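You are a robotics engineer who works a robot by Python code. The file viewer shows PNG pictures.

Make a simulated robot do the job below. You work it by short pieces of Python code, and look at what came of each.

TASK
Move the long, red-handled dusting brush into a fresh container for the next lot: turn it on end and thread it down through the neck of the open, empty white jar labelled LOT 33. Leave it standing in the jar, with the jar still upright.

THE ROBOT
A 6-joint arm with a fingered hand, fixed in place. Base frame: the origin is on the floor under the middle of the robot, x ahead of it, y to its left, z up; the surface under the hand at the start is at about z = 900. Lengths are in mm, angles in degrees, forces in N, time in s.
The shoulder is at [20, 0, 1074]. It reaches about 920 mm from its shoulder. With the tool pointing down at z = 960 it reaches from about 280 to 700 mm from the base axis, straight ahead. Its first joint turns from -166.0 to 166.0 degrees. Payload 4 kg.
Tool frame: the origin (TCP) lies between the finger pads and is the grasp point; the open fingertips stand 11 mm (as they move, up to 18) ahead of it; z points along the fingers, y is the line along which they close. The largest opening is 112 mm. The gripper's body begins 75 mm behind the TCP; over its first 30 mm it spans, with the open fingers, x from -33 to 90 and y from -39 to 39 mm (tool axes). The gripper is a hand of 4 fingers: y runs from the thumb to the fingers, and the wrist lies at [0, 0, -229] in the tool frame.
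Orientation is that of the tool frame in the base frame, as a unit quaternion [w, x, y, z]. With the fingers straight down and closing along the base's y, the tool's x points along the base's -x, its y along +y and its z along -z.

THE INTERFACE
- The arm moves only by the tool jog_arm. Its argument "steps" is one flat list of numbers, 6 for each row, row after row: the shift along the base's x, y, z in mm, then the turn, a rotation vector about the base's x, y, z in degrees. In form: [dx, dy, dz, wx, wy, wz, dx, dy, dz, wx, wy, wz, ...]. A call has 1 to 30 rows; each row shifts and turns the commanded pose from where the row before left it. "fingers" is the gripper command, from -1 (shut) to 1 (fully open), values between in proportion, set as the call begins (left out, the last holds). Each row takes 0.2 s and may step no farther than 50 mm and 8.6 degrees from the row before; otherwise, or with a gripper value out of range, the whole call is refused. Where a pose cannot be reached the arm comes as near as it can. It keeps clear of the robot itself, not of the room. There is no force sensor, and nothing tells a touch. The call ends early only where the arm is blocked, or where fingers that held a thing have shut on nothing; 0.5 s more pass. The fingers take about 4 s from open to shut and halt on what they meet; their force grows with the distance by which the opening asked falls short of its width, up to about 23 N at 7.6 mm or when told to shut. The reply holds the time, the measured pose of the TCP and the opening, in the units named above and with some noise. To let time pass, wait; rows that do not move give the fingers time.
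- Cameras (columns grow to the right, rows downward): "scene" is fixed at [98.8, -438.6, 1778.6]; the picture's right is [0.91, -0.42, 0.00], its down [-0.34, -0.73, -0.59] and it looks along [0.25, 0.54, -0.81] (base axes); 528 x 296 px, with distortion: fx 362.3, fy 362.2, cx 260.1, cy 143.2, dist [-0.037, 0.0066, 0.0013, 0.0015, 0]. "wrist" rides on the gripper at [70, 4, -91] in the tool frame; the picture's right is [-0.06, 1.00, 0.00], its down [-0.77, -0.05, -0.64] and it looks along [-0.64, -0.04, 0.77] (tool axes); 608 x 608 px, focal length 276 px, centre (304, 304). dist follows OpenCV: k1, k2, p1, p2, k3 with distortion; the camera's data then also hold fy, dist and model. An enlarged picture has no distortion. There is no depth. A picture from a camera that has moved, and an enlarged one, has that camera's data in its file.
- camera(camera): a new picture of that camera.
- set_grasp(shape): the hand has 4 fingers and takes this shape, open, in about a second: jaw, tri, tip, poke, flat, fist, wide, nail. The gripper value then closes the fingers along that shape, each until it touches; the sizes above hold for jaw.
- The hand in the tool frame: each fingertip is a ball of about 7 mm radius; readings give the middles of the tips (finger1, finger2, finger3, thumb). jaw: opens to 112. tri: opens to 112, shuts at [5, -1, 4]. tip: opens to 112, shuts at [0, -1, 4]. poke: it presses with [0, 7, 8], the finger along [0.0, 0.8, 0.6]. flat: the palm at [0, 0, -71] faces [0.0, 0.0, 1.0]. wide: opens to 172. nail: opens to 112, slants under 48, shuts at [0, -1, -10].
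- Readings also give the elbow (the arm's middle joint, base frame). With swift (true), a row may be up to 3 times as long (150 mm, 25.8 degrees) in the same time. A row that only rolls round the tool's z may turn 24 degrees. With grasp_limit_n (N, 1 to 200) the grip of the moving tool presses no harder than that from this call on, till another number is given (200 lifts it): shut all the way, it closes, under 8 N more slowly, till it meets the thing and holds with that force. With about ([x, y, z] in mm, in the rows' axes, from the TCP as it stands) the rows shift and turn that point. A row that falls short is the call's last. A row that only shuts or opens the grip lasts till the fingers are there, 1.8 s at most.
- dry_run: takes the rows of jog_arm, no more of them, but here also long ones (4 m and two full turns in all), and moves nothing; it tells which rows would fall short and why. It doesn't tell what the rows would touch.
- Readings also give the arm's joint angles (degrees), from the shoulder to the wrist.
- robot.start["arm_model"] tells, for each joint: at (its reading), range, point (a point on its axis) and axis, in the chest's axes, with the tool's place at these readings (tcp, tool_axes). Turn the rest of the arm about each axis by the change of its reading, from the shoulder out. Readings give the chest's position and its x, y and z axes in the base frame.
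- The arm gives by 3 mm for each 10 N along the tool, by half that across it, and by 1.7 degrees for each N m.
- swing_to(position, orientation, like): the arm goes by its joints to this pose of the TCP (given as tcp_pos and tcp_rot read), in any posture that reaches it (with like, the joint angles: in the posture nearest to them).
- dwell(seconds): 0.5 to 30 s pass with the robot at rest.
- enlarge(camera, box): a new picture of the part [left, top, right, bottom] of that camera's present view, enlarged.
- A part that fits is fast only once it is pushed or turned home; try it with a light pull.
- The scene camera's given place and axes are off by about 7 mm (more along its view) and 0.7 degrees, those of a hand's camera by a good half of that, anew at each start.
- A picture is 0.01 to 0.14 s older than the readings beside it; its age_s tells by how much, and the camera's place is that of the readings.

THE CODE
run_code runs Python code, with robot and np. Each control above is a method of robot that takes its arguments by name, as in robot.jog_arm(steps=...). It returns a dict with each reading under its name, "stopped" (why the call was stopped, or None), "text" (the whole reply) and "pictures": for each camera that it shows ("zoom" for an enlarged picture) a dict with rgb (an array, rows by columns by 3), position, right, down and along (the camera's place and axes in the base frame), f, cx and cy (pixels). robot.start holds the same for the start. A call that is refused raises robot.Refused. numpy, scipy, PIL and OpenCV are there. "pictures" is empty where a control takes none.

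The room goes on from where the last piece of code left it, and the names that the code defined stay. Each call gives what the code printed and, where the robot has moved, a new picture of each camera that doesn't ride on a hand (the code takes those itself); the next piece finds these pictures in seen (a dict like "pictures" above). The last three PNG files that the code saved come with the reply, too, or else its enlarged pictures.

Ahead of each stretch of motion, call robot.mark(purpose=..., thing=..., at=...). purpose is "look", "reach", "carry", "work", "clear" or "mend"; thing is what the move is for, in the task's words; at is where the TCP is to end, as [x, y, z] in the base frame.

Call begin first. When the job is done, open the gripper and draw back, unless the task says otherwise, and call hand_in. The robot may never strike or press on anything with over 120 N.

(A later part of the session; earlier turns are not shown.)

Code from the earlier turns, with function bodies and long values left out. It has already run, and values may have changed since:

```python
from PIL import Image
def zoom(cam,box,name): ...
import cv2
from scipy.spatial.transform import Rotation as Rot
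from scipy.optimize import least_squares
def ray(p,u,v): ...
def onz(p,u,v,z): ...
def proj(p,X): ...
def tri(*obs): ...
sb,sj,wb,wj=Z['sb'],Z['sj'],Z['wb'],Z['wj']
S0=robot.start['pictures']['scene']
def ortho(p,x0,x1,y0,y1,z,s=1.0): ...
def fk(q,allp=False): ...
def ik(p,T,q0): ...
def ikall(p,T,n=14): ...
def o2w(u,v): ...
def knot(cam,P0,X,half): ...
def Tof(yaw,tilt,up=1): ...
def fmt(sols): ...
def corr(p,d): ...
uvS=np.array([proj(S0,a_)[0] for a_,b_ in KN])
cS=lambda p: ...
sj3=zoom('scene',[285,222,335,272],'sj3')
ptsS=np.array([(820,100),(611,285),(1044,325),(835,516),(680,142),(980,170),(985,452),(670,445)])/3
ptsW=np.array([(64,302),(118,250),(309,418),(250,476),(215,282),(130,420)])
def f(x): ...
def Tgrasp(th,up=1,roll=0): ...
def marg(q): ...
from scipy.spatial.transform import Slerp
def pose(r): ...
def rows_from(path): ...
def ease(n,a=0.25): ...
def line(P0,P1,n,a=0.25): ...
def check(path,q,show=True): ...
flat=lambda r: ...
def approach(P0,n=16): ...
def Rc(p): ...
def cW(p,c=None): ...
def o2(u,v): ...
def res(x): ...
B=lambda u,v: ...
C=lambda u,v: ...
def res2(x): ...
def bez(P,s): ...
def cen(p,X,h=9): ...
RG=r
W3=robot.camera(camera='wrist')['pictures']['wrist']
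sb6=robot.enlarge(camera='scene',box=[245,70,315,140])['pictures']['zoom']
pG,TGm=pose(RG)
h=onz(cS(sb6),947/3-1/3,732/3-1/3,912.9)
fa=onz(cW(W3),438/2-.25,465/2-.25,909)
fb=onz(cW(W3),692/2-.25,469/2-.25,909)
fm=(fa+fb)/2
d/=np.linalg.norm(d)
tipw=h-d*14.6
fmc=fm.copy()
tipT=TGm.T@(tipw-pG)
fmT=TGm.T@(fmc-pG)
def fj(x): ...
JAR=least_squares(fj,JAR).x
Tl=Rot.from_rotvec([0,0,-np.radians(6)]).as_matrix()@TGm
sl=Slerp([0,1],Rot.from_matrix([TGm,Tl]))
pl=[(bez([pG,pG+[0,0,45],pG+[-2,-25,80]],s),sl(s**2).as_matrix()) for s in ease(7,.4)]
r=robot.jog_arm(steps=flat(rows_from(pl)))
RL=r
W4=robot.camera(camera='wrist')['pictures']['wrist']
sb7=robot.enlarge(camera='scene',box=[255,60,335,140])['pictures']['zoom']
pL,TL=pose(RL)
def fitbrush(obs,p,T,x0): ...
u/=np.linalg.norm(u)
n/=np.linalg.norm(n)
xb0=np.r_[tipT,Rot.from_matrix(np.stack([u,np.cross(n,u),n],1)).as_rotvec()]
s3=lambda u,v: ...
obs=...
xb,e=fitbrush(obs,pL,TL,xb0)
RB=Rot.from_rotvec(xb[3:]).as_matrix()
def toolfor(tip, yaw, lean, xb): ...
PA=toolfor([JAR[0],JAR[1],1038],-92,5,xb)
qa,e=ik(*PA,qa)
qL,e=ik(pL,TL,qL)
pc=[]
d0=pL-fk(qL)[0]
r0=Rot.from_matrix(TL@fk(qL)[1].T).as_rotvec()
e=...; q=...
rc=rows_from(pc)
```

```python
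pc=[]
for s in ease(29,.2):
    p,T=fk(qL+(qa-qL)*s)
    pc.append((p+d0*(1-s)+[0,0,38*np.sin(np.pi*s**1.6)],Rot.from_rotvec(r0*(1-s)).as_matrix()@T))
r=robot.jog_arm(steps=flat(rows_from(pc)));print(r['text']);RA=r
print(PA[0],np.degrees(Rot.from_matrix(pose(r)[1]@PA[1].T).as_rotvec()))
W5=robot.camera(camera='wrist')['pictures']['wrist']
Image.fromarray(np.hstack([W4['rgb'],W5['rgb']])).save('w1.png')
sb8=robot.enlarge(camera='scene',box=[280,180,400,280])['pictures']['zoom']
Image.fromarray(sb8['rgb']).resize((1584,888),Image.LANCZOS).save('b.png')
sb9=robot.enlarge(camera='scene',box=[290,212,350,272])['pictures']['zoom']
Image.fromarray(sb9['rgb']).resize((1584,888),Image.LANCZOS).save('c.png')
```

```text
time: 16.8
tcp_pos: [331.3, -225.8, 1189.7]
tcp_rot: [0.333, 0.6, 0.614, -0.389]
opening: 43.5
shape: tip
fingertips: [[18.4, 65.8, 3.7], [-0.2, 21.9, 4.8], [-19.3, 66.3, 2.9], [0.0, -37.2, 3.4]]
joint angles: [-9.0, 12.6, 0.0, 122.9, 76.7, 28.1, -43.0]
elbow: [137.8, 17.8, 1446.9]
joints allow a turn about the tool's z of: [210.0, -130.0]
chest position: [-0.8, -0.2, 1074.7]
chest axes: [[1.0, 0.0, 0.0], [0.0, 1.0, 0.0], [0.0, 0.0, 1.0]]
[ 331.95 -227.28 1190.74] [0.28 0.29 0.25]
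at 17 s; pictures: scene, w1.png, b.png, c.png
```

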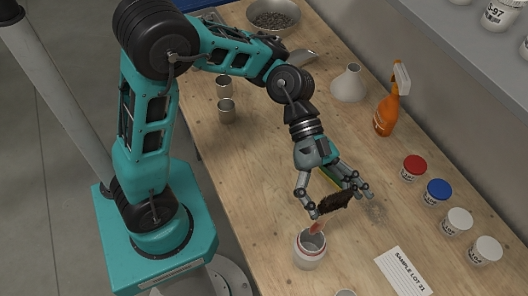

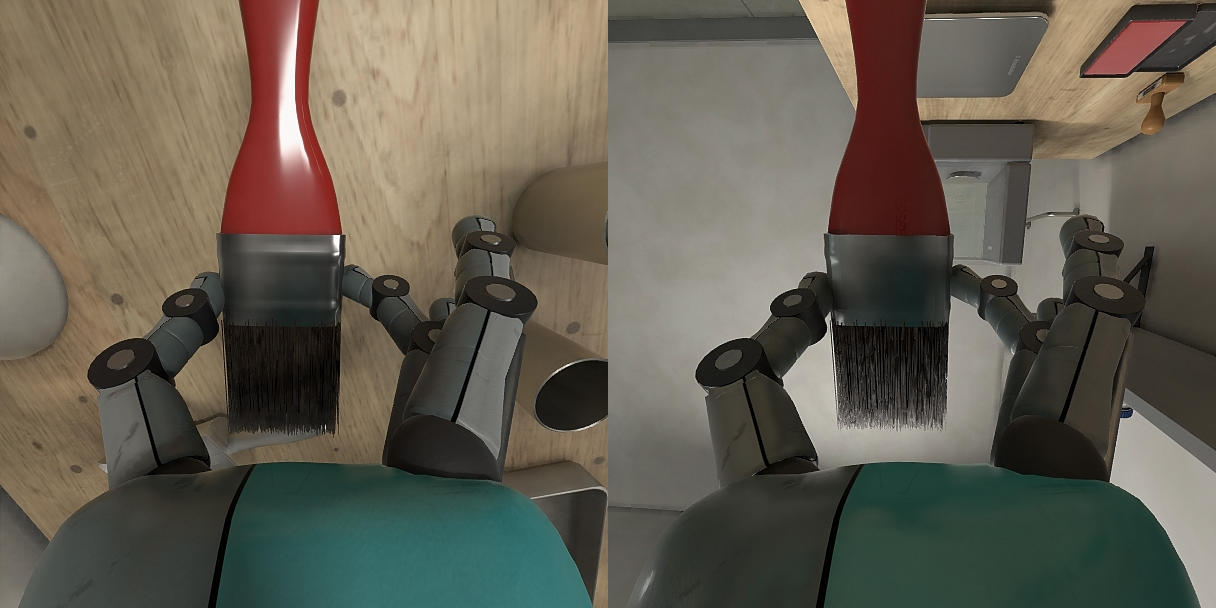

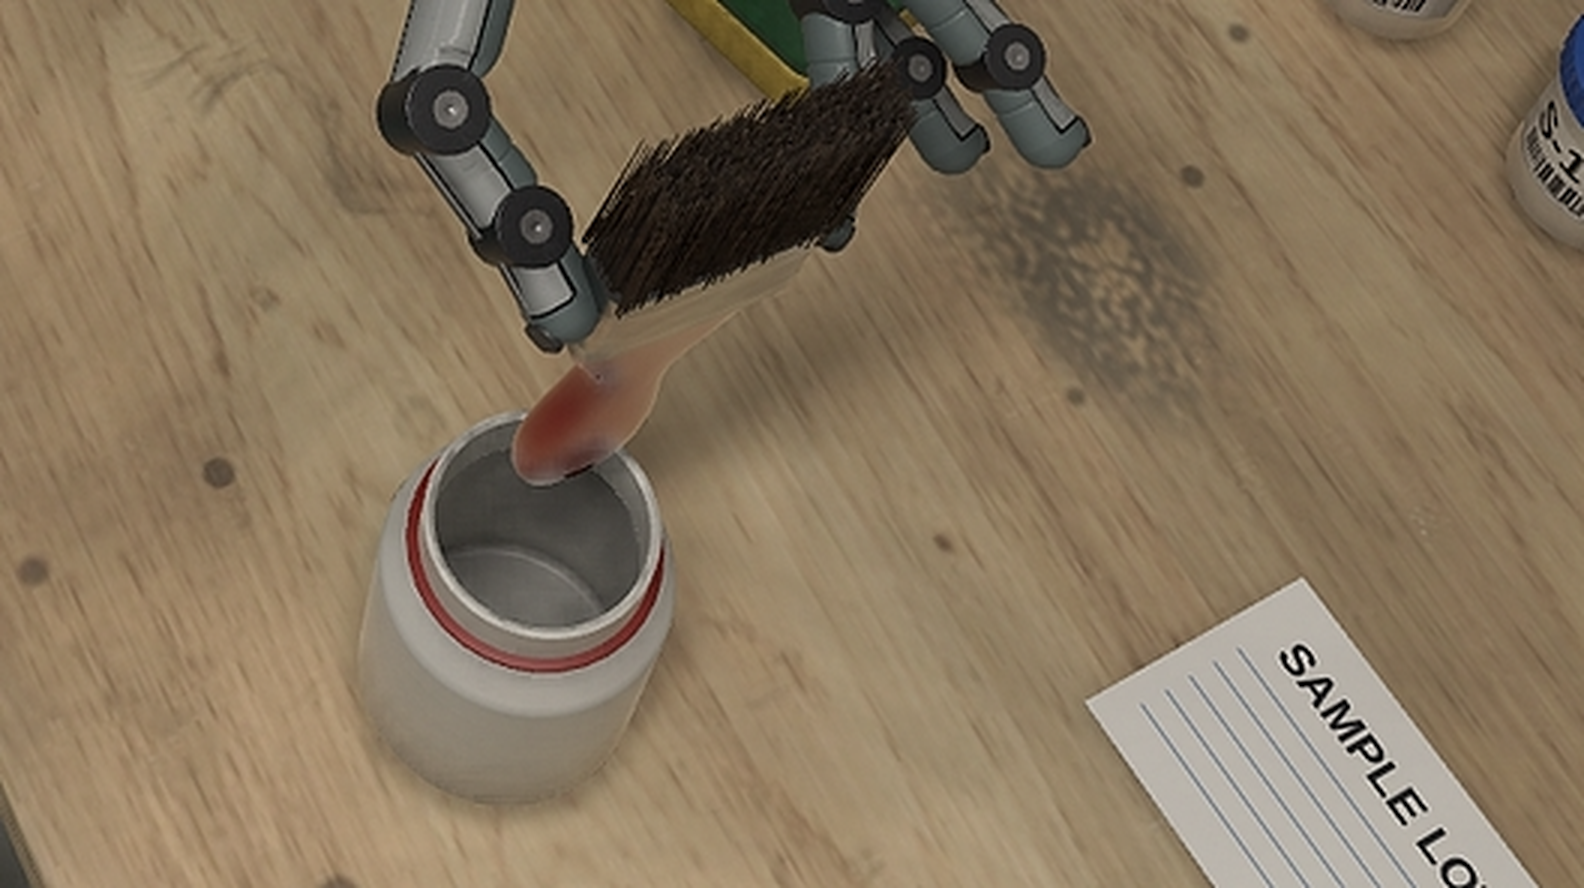

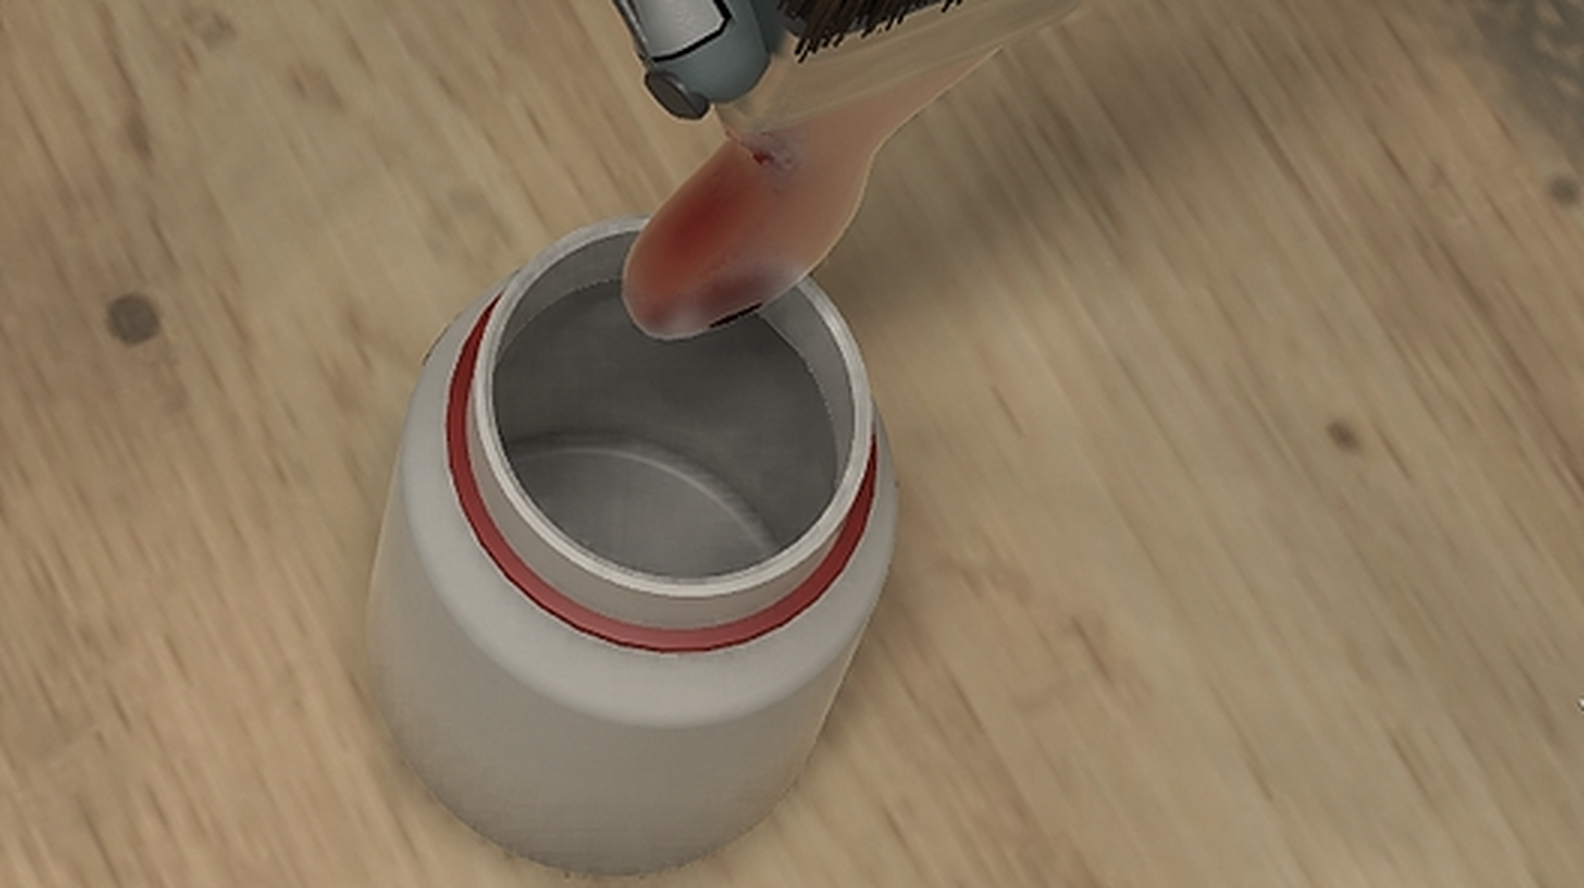

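```python
prof=[(0,0),(3,8),(8,13),(15,15.5),(27,16.5),(45,14.5),(65,11),(82,9.5),(90,10.5),(100,15.5),(110,20.5),(120,23),(130.6,24.5),(130.6,25.3),(167,25.3),(226,27)]
OUT=np.array([(a,b,0) for a,b in prof]+[(a,-b,0) for a,b in prof[::-1]],float)
def bw(r,X,xb):
    p,T=pose(r);return p+(xb[:3]+np.atleast_2d(X)@Rot.from_rotvec(xb[3:]).as_matrix().T)@T.T
def overlay(cam,r,xb,k,name):
    im=cv2.resize(cam['rgb'],None,fx=k,fy=k,interpolation=cv2.INTER_CUBIC)
    P=lambda X:(proj(cam,X)*k+(k-1)/2).round().astype(np.int32)
    for dz in(-5,5): cv2.polylines(im,[P(bw(r,OUT+[0,0,dz],xb))],True,(255,255,0),1)
    a=np.linspace(0,2*np.pi,60);cv2.polylines(im,[P(np.stack([JAR[0]+JAR[3]*np.cos(a),JAR[1]+JAR[3]*np.sin(a),a*0+JAR[2]],1))],True,(0,255,255),1)
    p,T=pose(r)
    for X in np.array(r['fingertips'])@T.T+p: cv2.circle(im,tuple(P(X)[0].tolist()),int(k*7*cam['f']/((X-cam['position'])@cam['along'])),(0,255,0),1)
    Image.fromarray(im).save(name)
overlay(cS(sb8),RA,xb,3,'a.png');overlay(cW(W5),RA,xb,2,'b.png')
hp=bw(RA,(14.6,0,-6.5),xb)[0];print(hp,onz(cS(sb9),*s3(735,316),hp[2]),bw(RA,(0,0,0),xb),JAR)
```

```text
[ 322.19 -221.62 1051.  ] [ 326.46 -220.1  1051.  ] [[ 322.35 -213.81 1037.06]] [ 323.84 -215.99 1011.33   26.68]
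at 17 s; pictures: a.png, b.png
```

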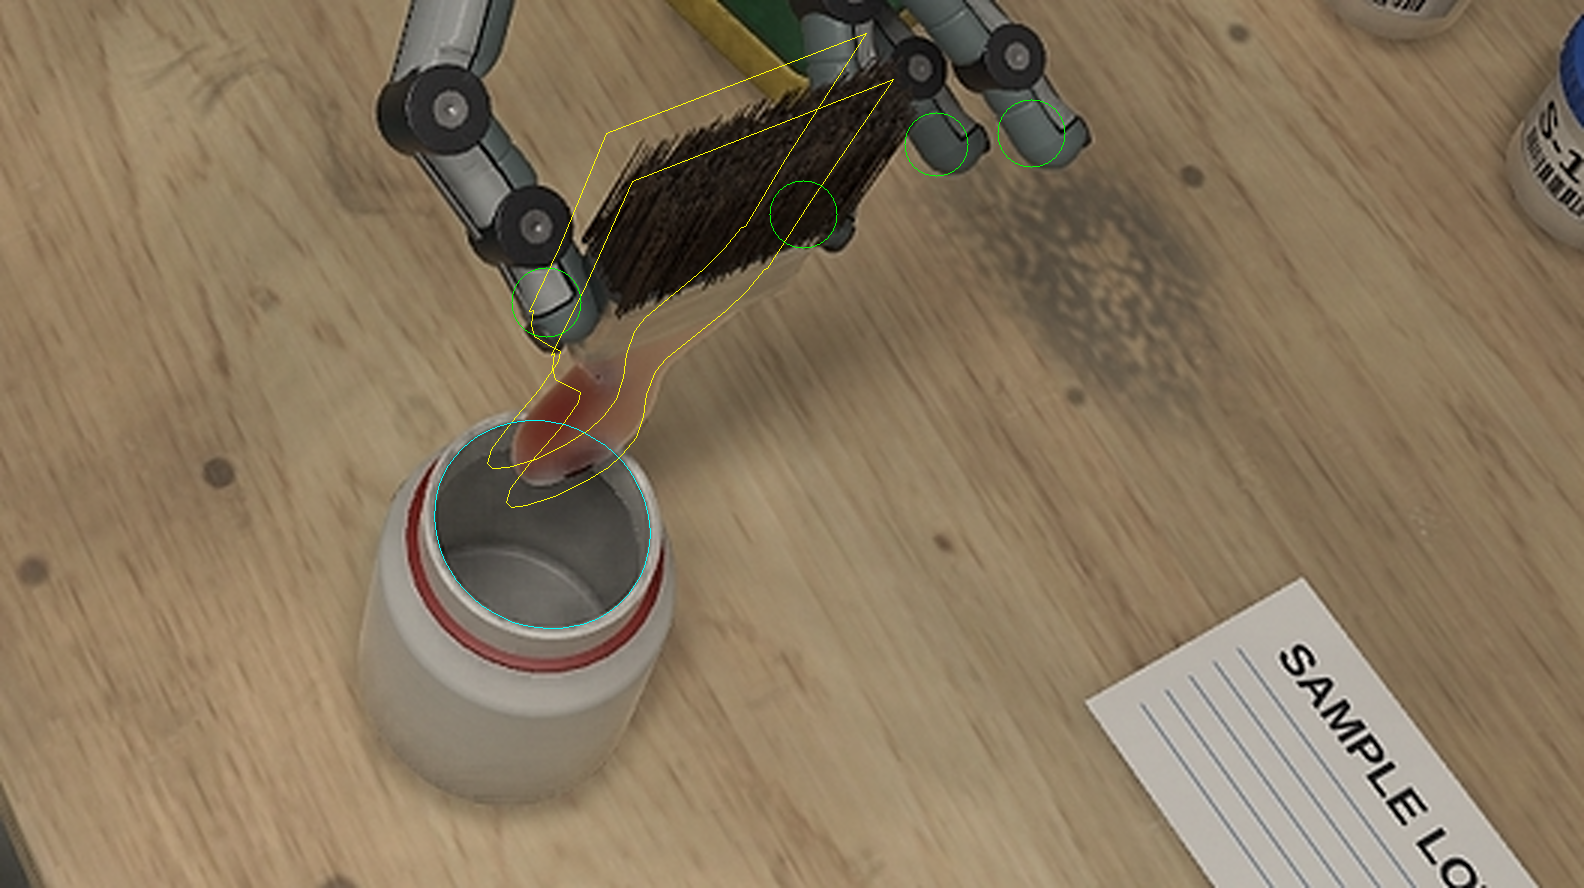

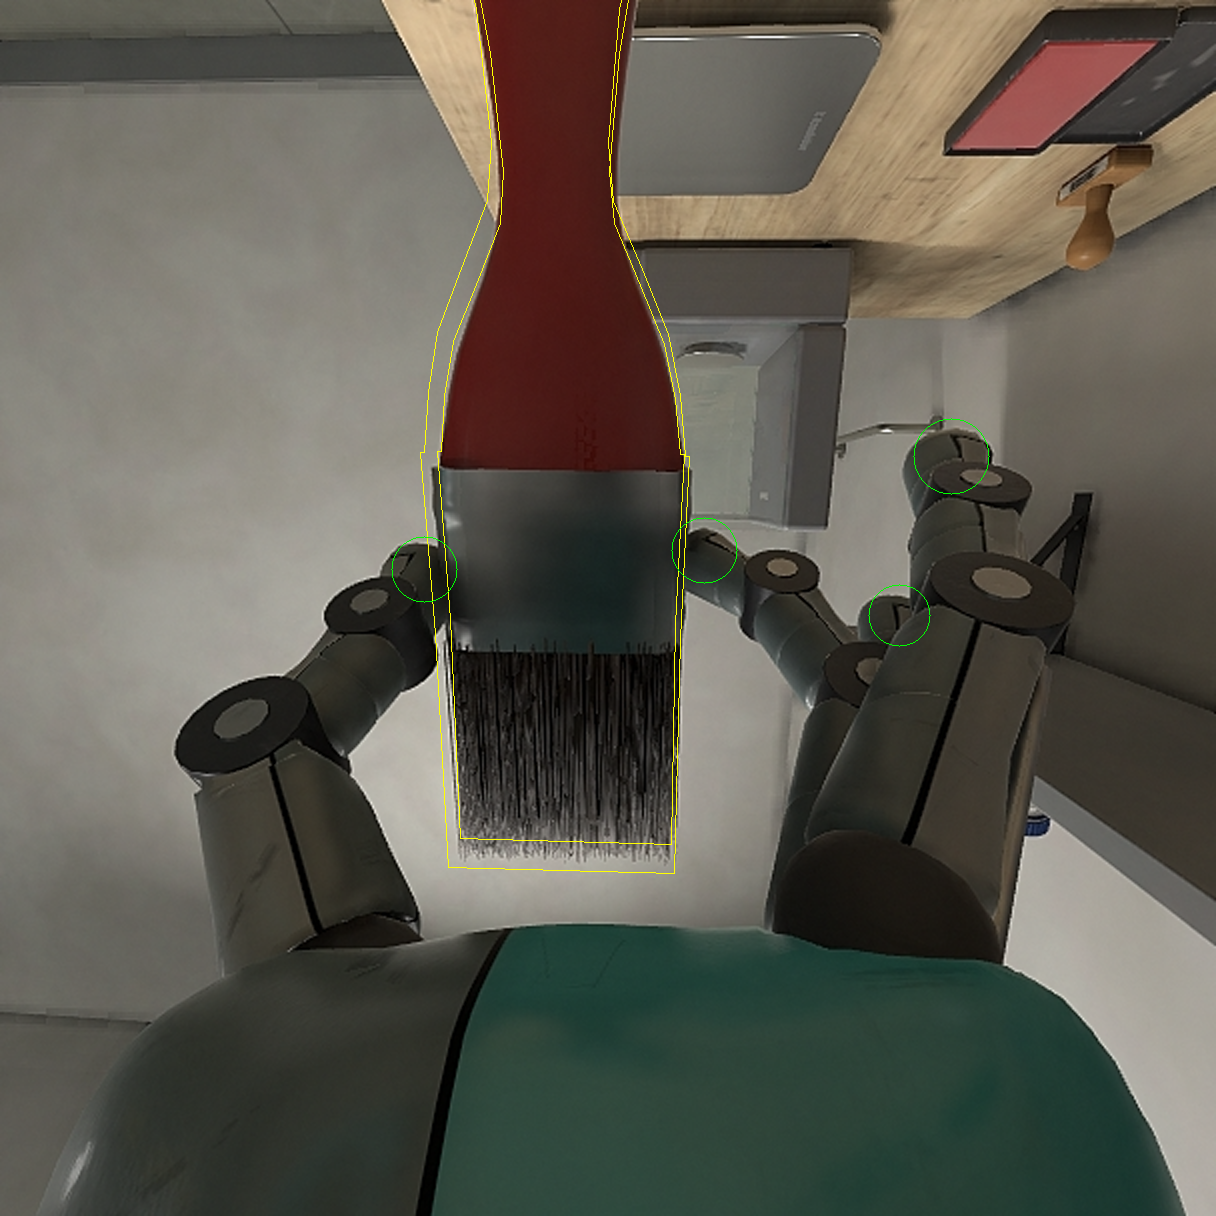

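```python
JC=np.array([JAR[0]-3.7,JAR[1]-0.5])
pA,TA=pose(RA)
PB=toolfor([JC[0]+0.2,JC[1]+7,932],-92,6,xb)
sl=Slerp([0,1],Rot.from_matrix([TA,PB[1]]))
t0=pA+TA@xb[:3];t1=PB[0]+PB[1]@xb[:3]
pd=[]
for s in ease(12,.3):
    T=sl(s).as_matrix();t=bez([t0,[JC[0],JC[1]-1,1020],[JC[0],JC[1]+2,985],t1],s);pd.append((t-T@xb[:3],T))
q=check(pd,qa)
robot.mark(purpose='carry',thing='red-handled dusting brush into the jar labelled LOT 33',at=flat(PB[0]-[0,0,29]))
r=robot.jog_arm(steps=flat(rows_from(pd)));print(r['text']);RB_=r
print(PB[0],np.degrees(Rot.from_matrix(pose(r)[1]@PB[1].T).as_rotvec()))
W6=robot.camera(camera='wrist')['pictures']['wrist']
sb10=robot.enlarge(camera='scene',box=[280,205,360,275])['pictures']['zoom']
overlay(cS(sb10),r,xb,3,'a.png');overlay(cW(W6),r,xb,2,'b.png')
```

```text
[ 331. -226. 1190.] [-9, 13, 123, 77, 28, -43] 0.0
[ 331. -226. 1189.] [-9, 13, 123, 76, 28, -43] 0.0
[ 331. -227. 1186.] [-9, 13, 124, 76, 28, -42] 0.0
[ 330. -227. 1181.] [-9, 13, 125, 75, 27, -41] 0.0
[ 330. -228. 1172.] [-8, 14, 126, 74, 27, -39] 0.0
[ 329. -228. 1162.] [-8, 14, 127, 73, 26, -36] 0.0
[ 329. -228. 1151.] [-8, 15, 129, 72, 26, -34] 0.0
[ 329. -227. 1137.] [-8, 17, 130, 71, 25, -31] 0.0
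[ 329. -226. 1123.] [-8, 18, 132, 69, 24, -27] 0.0
[ 328. -225. 1107.] [-8, 20, 133, 68, 23, -24] 0.0
[ 328. -224. 1095.] [-8, 21, 134, 67, 22, -21] 0.0
[ 328. -224. 1087.] [-8, 22, 135, 66, 21, -20] 0.0
[ 328. -223. 1085.] [-8, 23, 135, 66, 21, -19] 0.0
max step 15.806690210600395 0.09865326859336221
time: 19.5
tcp_pos: [329.7, -223.4, 1085.6]
tcp_rot: [0.33, 0.607, 0.613, -0.384]
opening: 43.5
shape: tip
fingertips: [[18.4, 65.8, 3.7], [-0.2, 21.9, 4.8], [-19.3, 66.3, 2.9], [0.0, -37.2, 3.4]]
joint angles: [-8.4, 22.7, 0.0, 134.7, 66.1, 21.1, -19.5]
elbow: [202.8, 30.1, 1417.3]
joints allow a turn about the tool's z of: [190.0, -150.0]
chest position: [-0.8, -0.2, 1074.7]
chest axes: [[1.0, 0.0, 0.0], [0.0, 1.0, 0.0], [0.0, 0.0, 1.0]]
[ 328.36 -223.44 1084.53] [ 0.06 -0.15 -0.25]
at 20 s; pictures: scene, a.png, b.png
```

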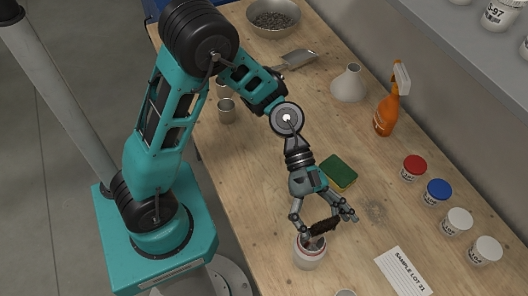

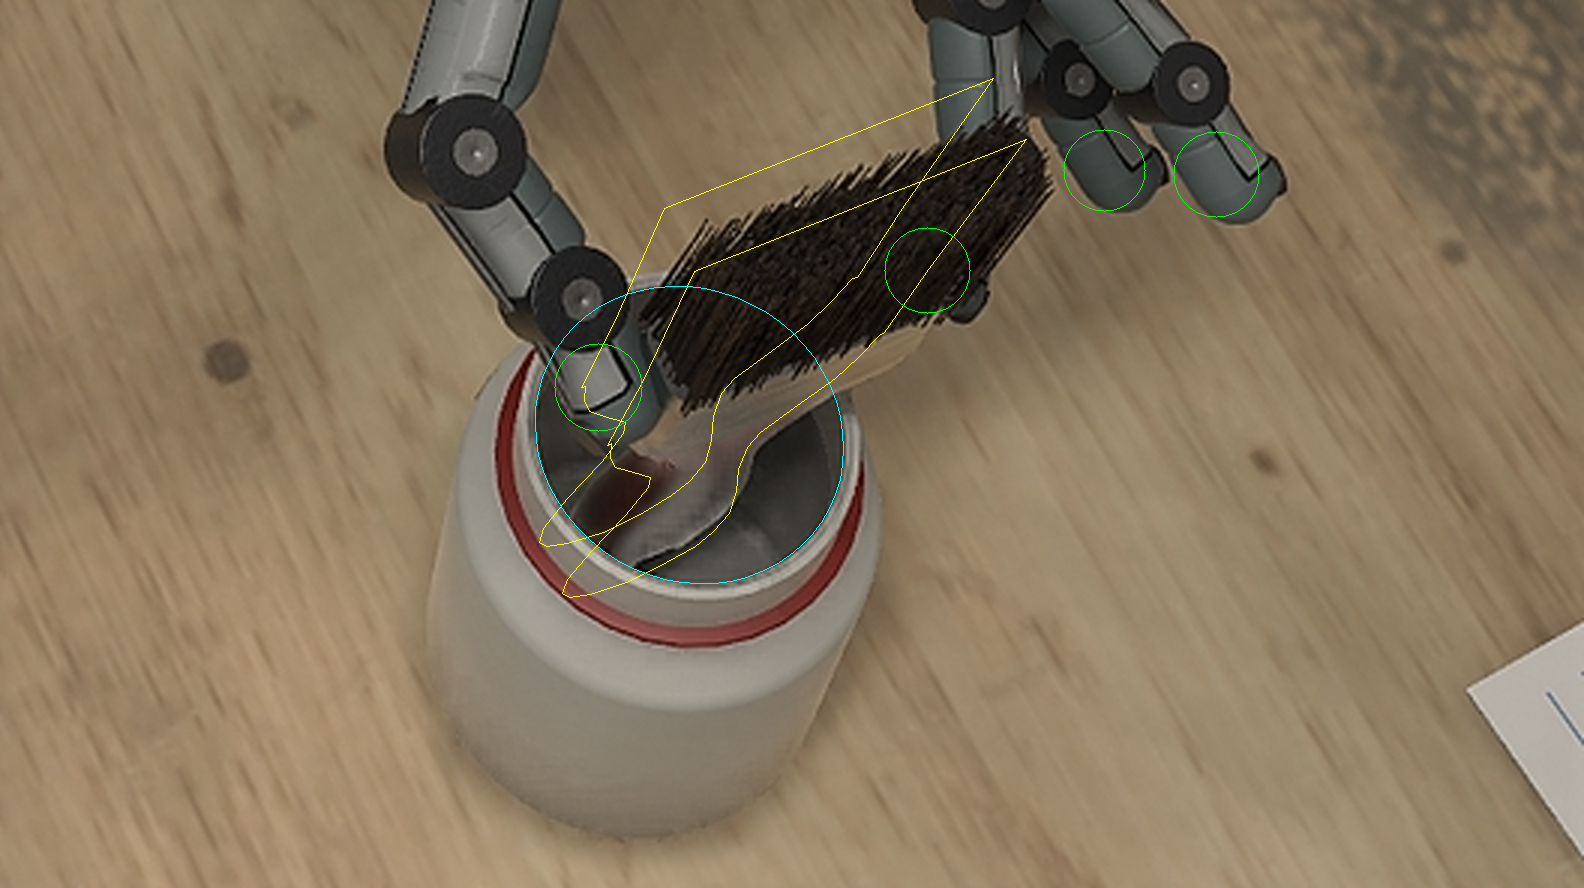

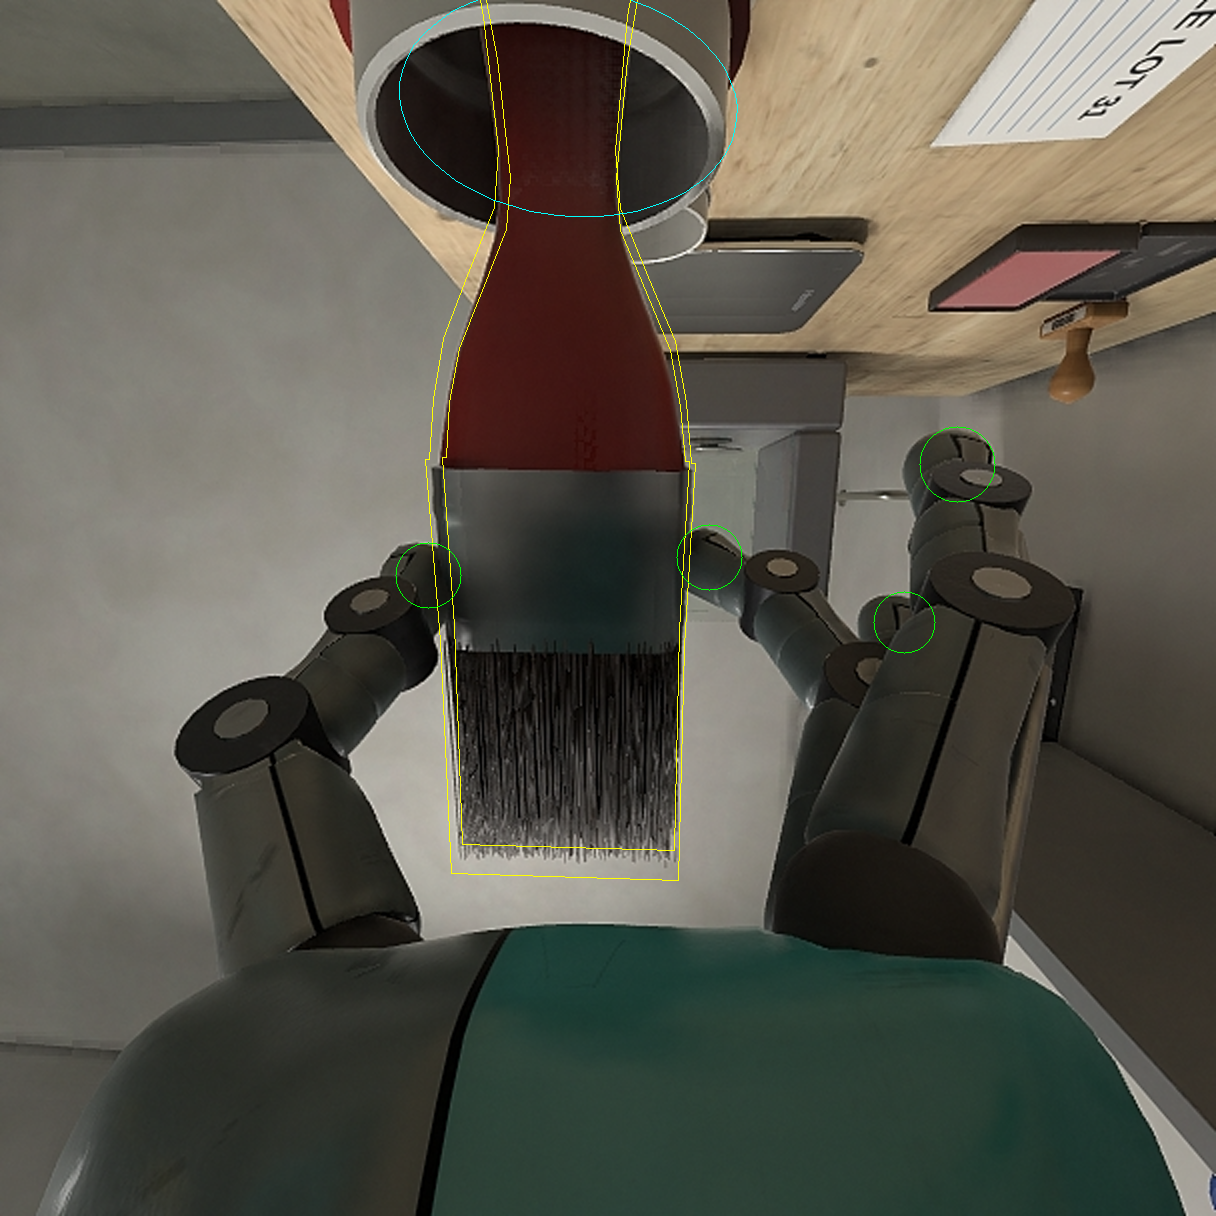

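```python
zr=robot.enlarge(camera='wrist',box=[165,0,385,220])['pictures']['zoom']
rim2=np.array([(375,107),(400,57),(450,31),(510,23),(570,29),(640,58),(690,105),(708,152),(690,196),(645,223),(470,214),(415,180),(385,143)])/2-.25
cw=cW(W6)
def f(x): return [np.linalg.norm(onz(cw,*p_,x[2])[:2]-x[:2])-26.7 for p_ in rim2]
s=least_squares(f,JAR[:3]);JW=s.x;print(JW,s.fun)
pB,TB=pose(RB_)
obs=[(cw,(825-608,233.5),(131,-25.3,2.5),1.5),(cw,(953-608,235),(131,25.3,2.5),1.5)]
# brush pose carried along with the wrist camera
M=Rc(W6)@Rc(W4).T
def bw6(X): return W6['position']+(bw(RL,X,xb)-W4['position'])@M.T
print(bw6([(0,0,0),(79,0,0),(110,0,0),(131,0,0)]));print(bw(RB_,[(0,0,0),(79,0,0),(110,0,0),(131,0,0)],xb))
print('knot',tri((cw,870.5/2-.25,62/2-.25),(cS(S0),*uvS[12])), onz(cw,870.5/2,62/2,899))
im=cv2.resize(zr['rgb'],None,fx=2,fy=2,interpolation=cv2.INTER_CUBIC);a=np.linspace(0,2*np.pi,80)
cv2.polylines(im,[(proj(cW(zr),np.stack([JW[0]+26.7*np.cos(a),JW[1]+26.7*np.sin(a),a*0+JW[2]],1))*2+.5).round().astype(np.int32)],True,(0,255,255),1)
Image.fromarray(im[:900]).save('a.png')
# jar floor: arc seen from the scene camera at the start
arc=np.array([(640,372),(680,360),(730,355),(790,365),(850,392),(900,430),(940,475)])/3-1/3
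for z in (899,901,903,905,908): print(z,[round(float(np.linalg.norm(onz(cS(sj3),*p_,z)[:2]-JAR[:2])),1) for p_ in arc])
print('outer',[round(float(np.linalg.norm(onz(cS(sj3),*(np.array(p_)/3),901)[:2]-JAR[:2])),1) for p_ in [(458,590),(510,740),(620,835),(760,872),(900,830)]])
```

```text
[ 319.96 -216.99 1014.26] [ 0.45  0.72  0.56  0.22 -0.03 -0.71 -1.12 -0.26  0.79  0.84 -0.72 -0.74
 -0.2 ]
[[ 322.24 -212.57  934.14]
 [ 321.65 -220.68 1012.72]
 [ 321.42 -223.87 1043.55]
 [ 321.27 -226.02 1064.44]]
[[ 322.15 -209.26  933.07]
 [ 321.62 -217.59 1011.63]
 [ 321.4  -220.86 1042.45]
 [ 321.26 -223.07 1063.33]]
knot (array([ 402.9, -257.6,  981.8]), [19.4, 19.4]) [ 422.68 -372.8   899.  ]
899 [34.1, 34.6, 35.2, 35.5, 35.5, 35.5, 35.7]
901 [33.5, 33.9, 34.4, 34.7, 34.7, 34.8, 35.1]
903 [32.9, 33.2, 33.7, 33.9, 33.9, 34.0, 34.4]
905 [32.3, 32.5, 32.9, 33.1, 33.1, 33.3, 33.8]
908 [31.3, 31.5, 31.8, 31.9, 32.0, 32.3, 32.9]
outer [37.4, 37.1, 36.8, 37.5, 38.0]
at 20 s; pictures: a.png
```

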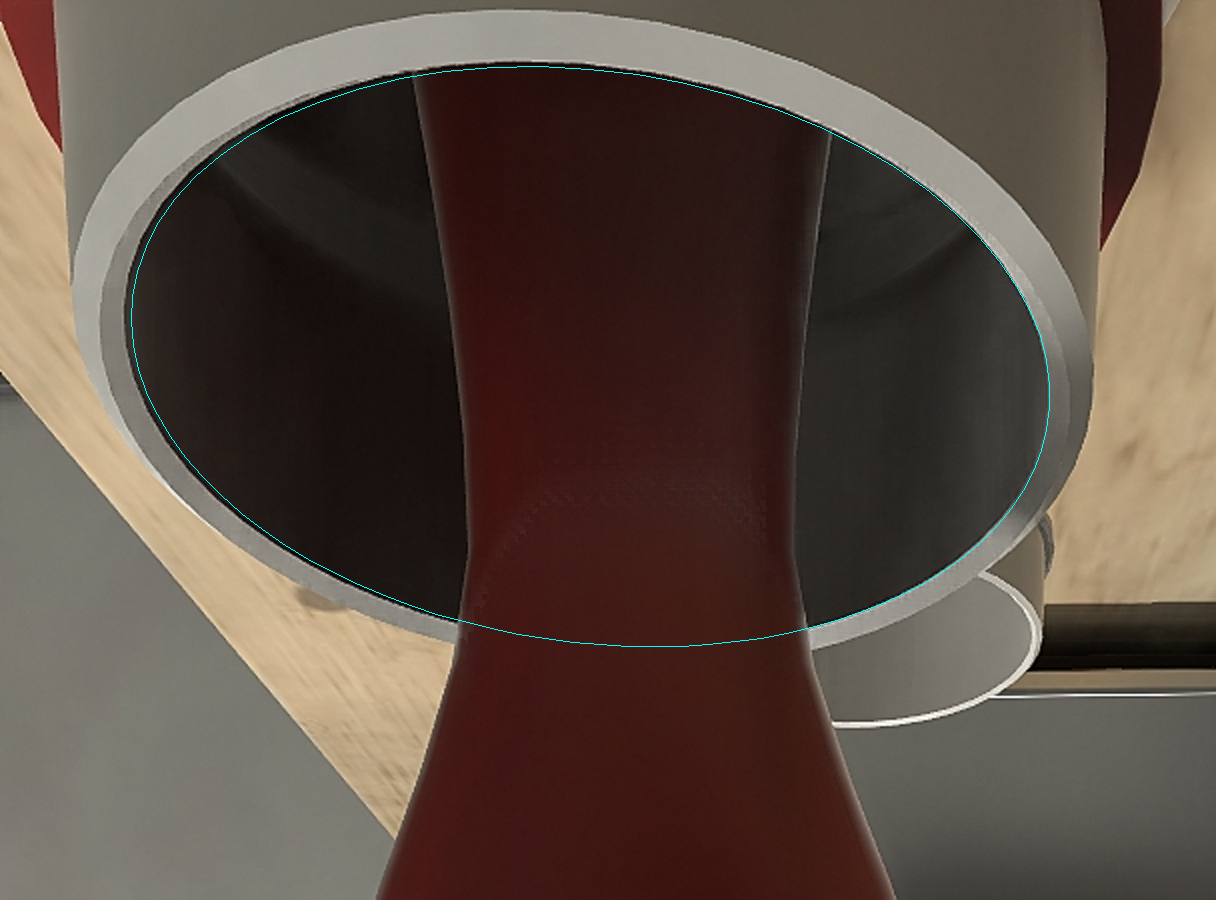

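```python
pe=[(bez([pB,pB+[-1.8,2.5,-10],pB+[-1.8,2.5,-29]],s),TB) for s in [0,.12,.36,.62,.82,.94,1]]
r=robot.jog_arm(steps=flat(rows_from(pe)));print(r['text']);RE=r
W7=robot.camera(camera='wrist')['pictures']['wrist']
sb11=robot.enlarge(camera='scene',box=[280,205,360,275])['pictures']['zoom']
overlay(cS(sb11),r,xb,3,'a.png');overlay(cW(W7),r,xb,2,'b.png')
print(W7['position']-W6['position'],bw(r,[(0,0,0),(110,0,0)],xb))
```

```text
time: 21.2
tcp_pos: [328.2, -221.0, 1056.7]
tcp_rot: [0.329, 0.607, 0.613, -0.384]
opening: 43.7
shape: tip
fingertips: [[19.5, 65.0, 2.6], [-0.2, 21.9, 4.8], [-19.2, 65.3, 3.0], [0.0, -37.2, 3.4]]
joint angles: [-8.7, 26.5, 0.0, 137.2, 64.1, 18.8, -13.4]
elbow: [224.7, 30.2, 1402.8]
joints allow a turn about the tool's z of: [180.0, -150.0]
chest position: [-0.8, -0.2, 1074.7]
chest axes: [[1.0, 0.0, 0.0], [0.0, 1.0, 0.0], [0.0, 0.0, 1.0]]
[ -2.4   2.2 -28.5] [[ 320.48 -206.67  904.19]
 [ 319.85 -218.4  1013.57]]
at 21 s; pictures: scene, a.png, b.png
```

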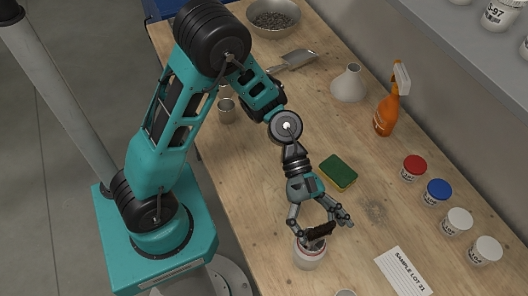

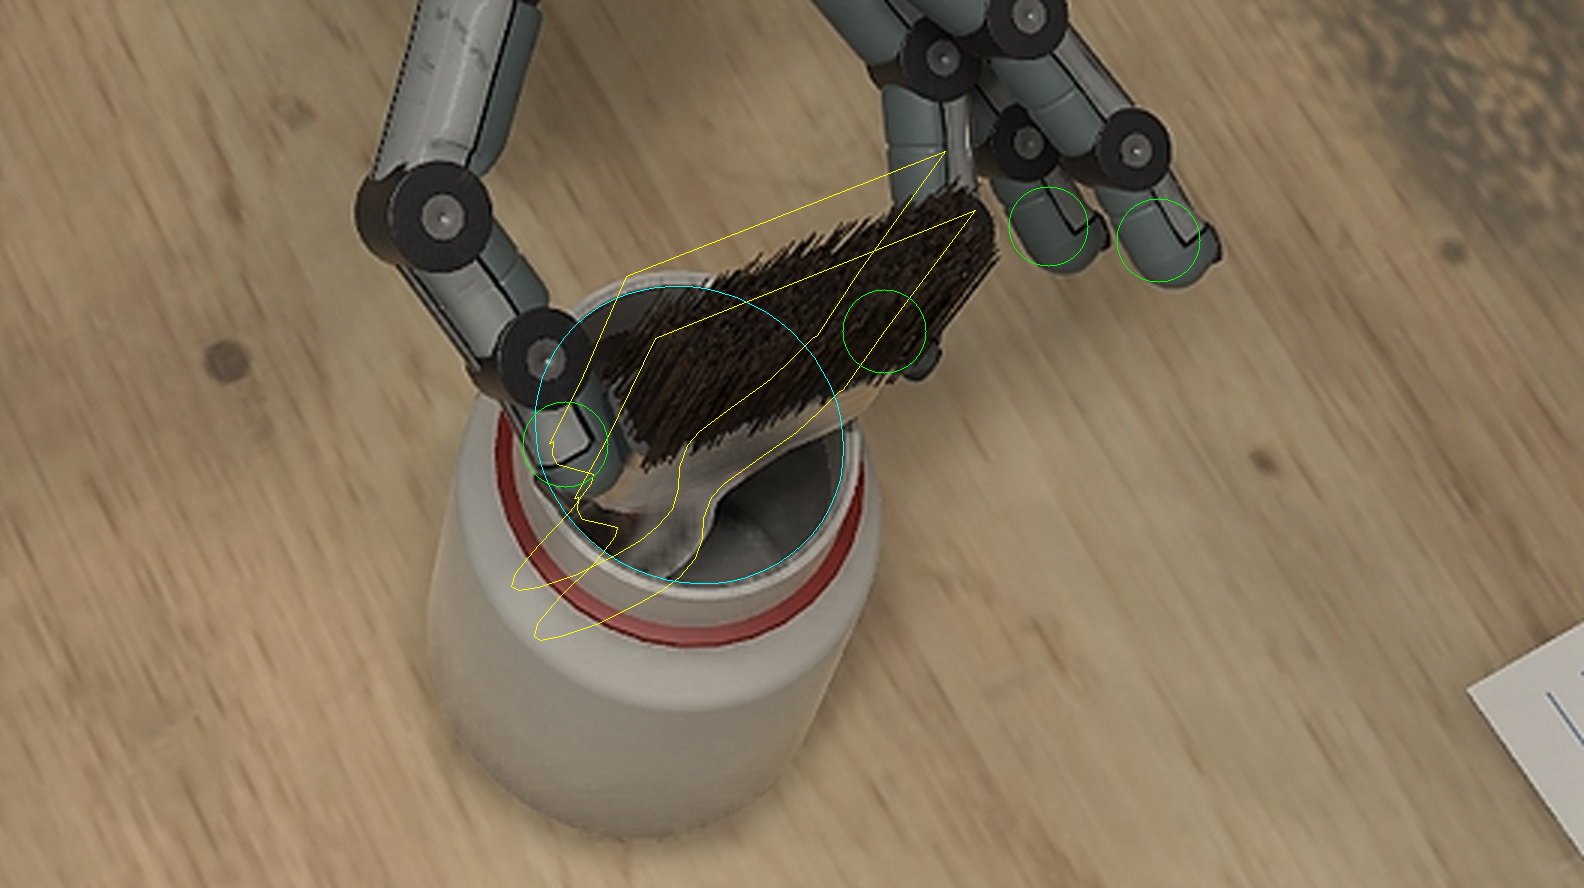

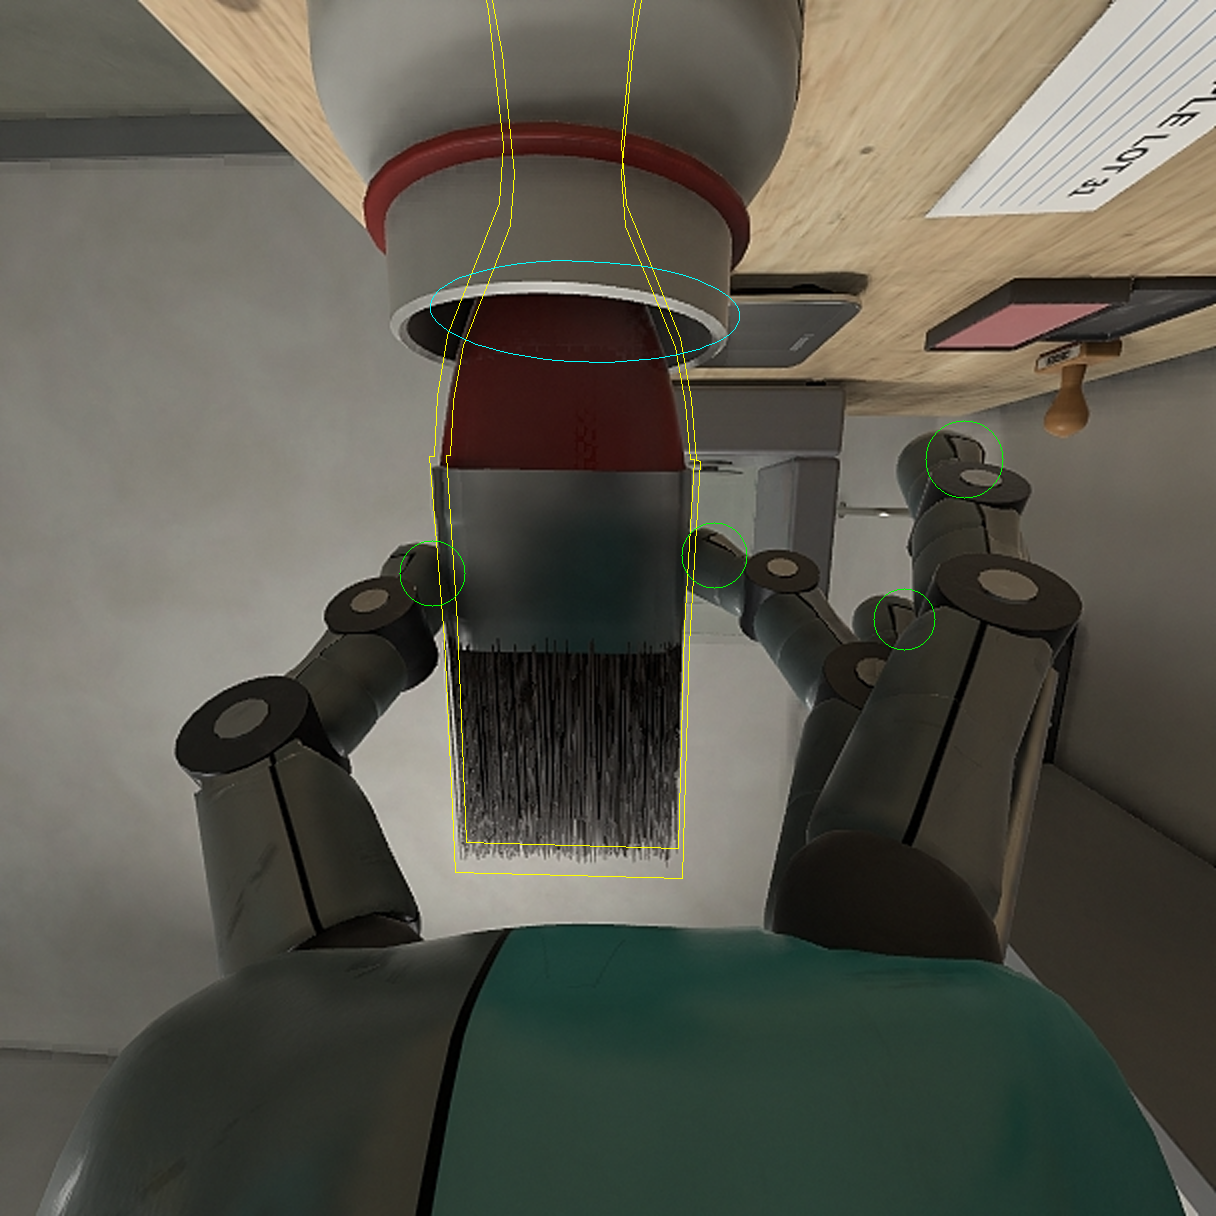

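```python
pE,TE=pose(RE)
PR=(pE+np.array([8,105,95]),Rot.from_rotvec([np.radians(12),0,0]).as_matrix()@TE)
print(PR[1][:,2])
pr=line((pE,TE),PR,8,.35);check(pr,np.array(RE['joint angles']))
robot.mark(purpose='clear',thing='red-handled dusting brush standing in the jar labelled LOT 33',at=flat(PR[0]))
r=robot.jog_arm(steps=[0]*6,fingers=0.5);print(r['text'])
W8=robot.camera(camera='wrist')['pictures']['wrist']
Image.fromarray(np.hstack([W7['rgb'],W8['rgb']])).save('w1.png')
z=robot.enlarge(camera='scene',box=[280,205,360,275])['pictures']['zoom']
Image.fromarray(z['rgb']).resize((1584,888),Image.LANCZOS).save('b.png')
```

```text
[-0.06 -0.75 -0.66]
[ 328. -221. 1057.] [-9, 27, 137, 64, 19, -13] 0.0
[ 328. -217. 1060.] [-9, 26, 137, 64, 20, -14] 0.0
[ 329. -207. 1070.] [-11, 24, 136, 64, 23, -16] 0.0
[ 331. -189. 1086.] [-13, 21, 133, 65, 27, -20] 0.0
[ 332. -168. 1104.] [-16, 18, 131, 66, 33, -23] 0.0
[ 334. -148. 1122.] [-18, 15, 127, 68, 38, -28] 0.0
[ 335. -130. 1139.] [-21, 14, 124, 70, 42, -31] 0.0
[ 336. -120. 1148.] [-22, 13, 122, 72, 45, -34] 0.0
[ 336. -116. 1152.] [-22, 13, 121, 73, 46, -35] 0.0
max step 27.199091526117645 2.3013698630136976
time: 23.1
tcp_pos: [328.2, -221.0, 1056.9]
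tcp_rot: [0.33, 0.607, 0.613, -0.384]
opening: 87.1
shape: tip
fingertips: [[18.9, 85.8, -10.7], [0.3, 48.9, 4.9], [-19.3, 85.5, -10.6], [0.0, -52.2, 3.0]]
joint angles: [-8.7, 26.4, 0.0, 137.2, 64.1, 18.8, -13.4]
elbow: [221.8, 31.4, 1405.6]
joints allow a turn about the tool's z of: [180.0, -150.0]
chest position: [-0.8, -0.2, 1074.7]
chest axes: [[1.0, 0.0, 0.0], [0.0, 1.0, 0.0], [0.0, 0.0, 1.0]]
at 23 s; pictures: scene, w1.png, b.png
```

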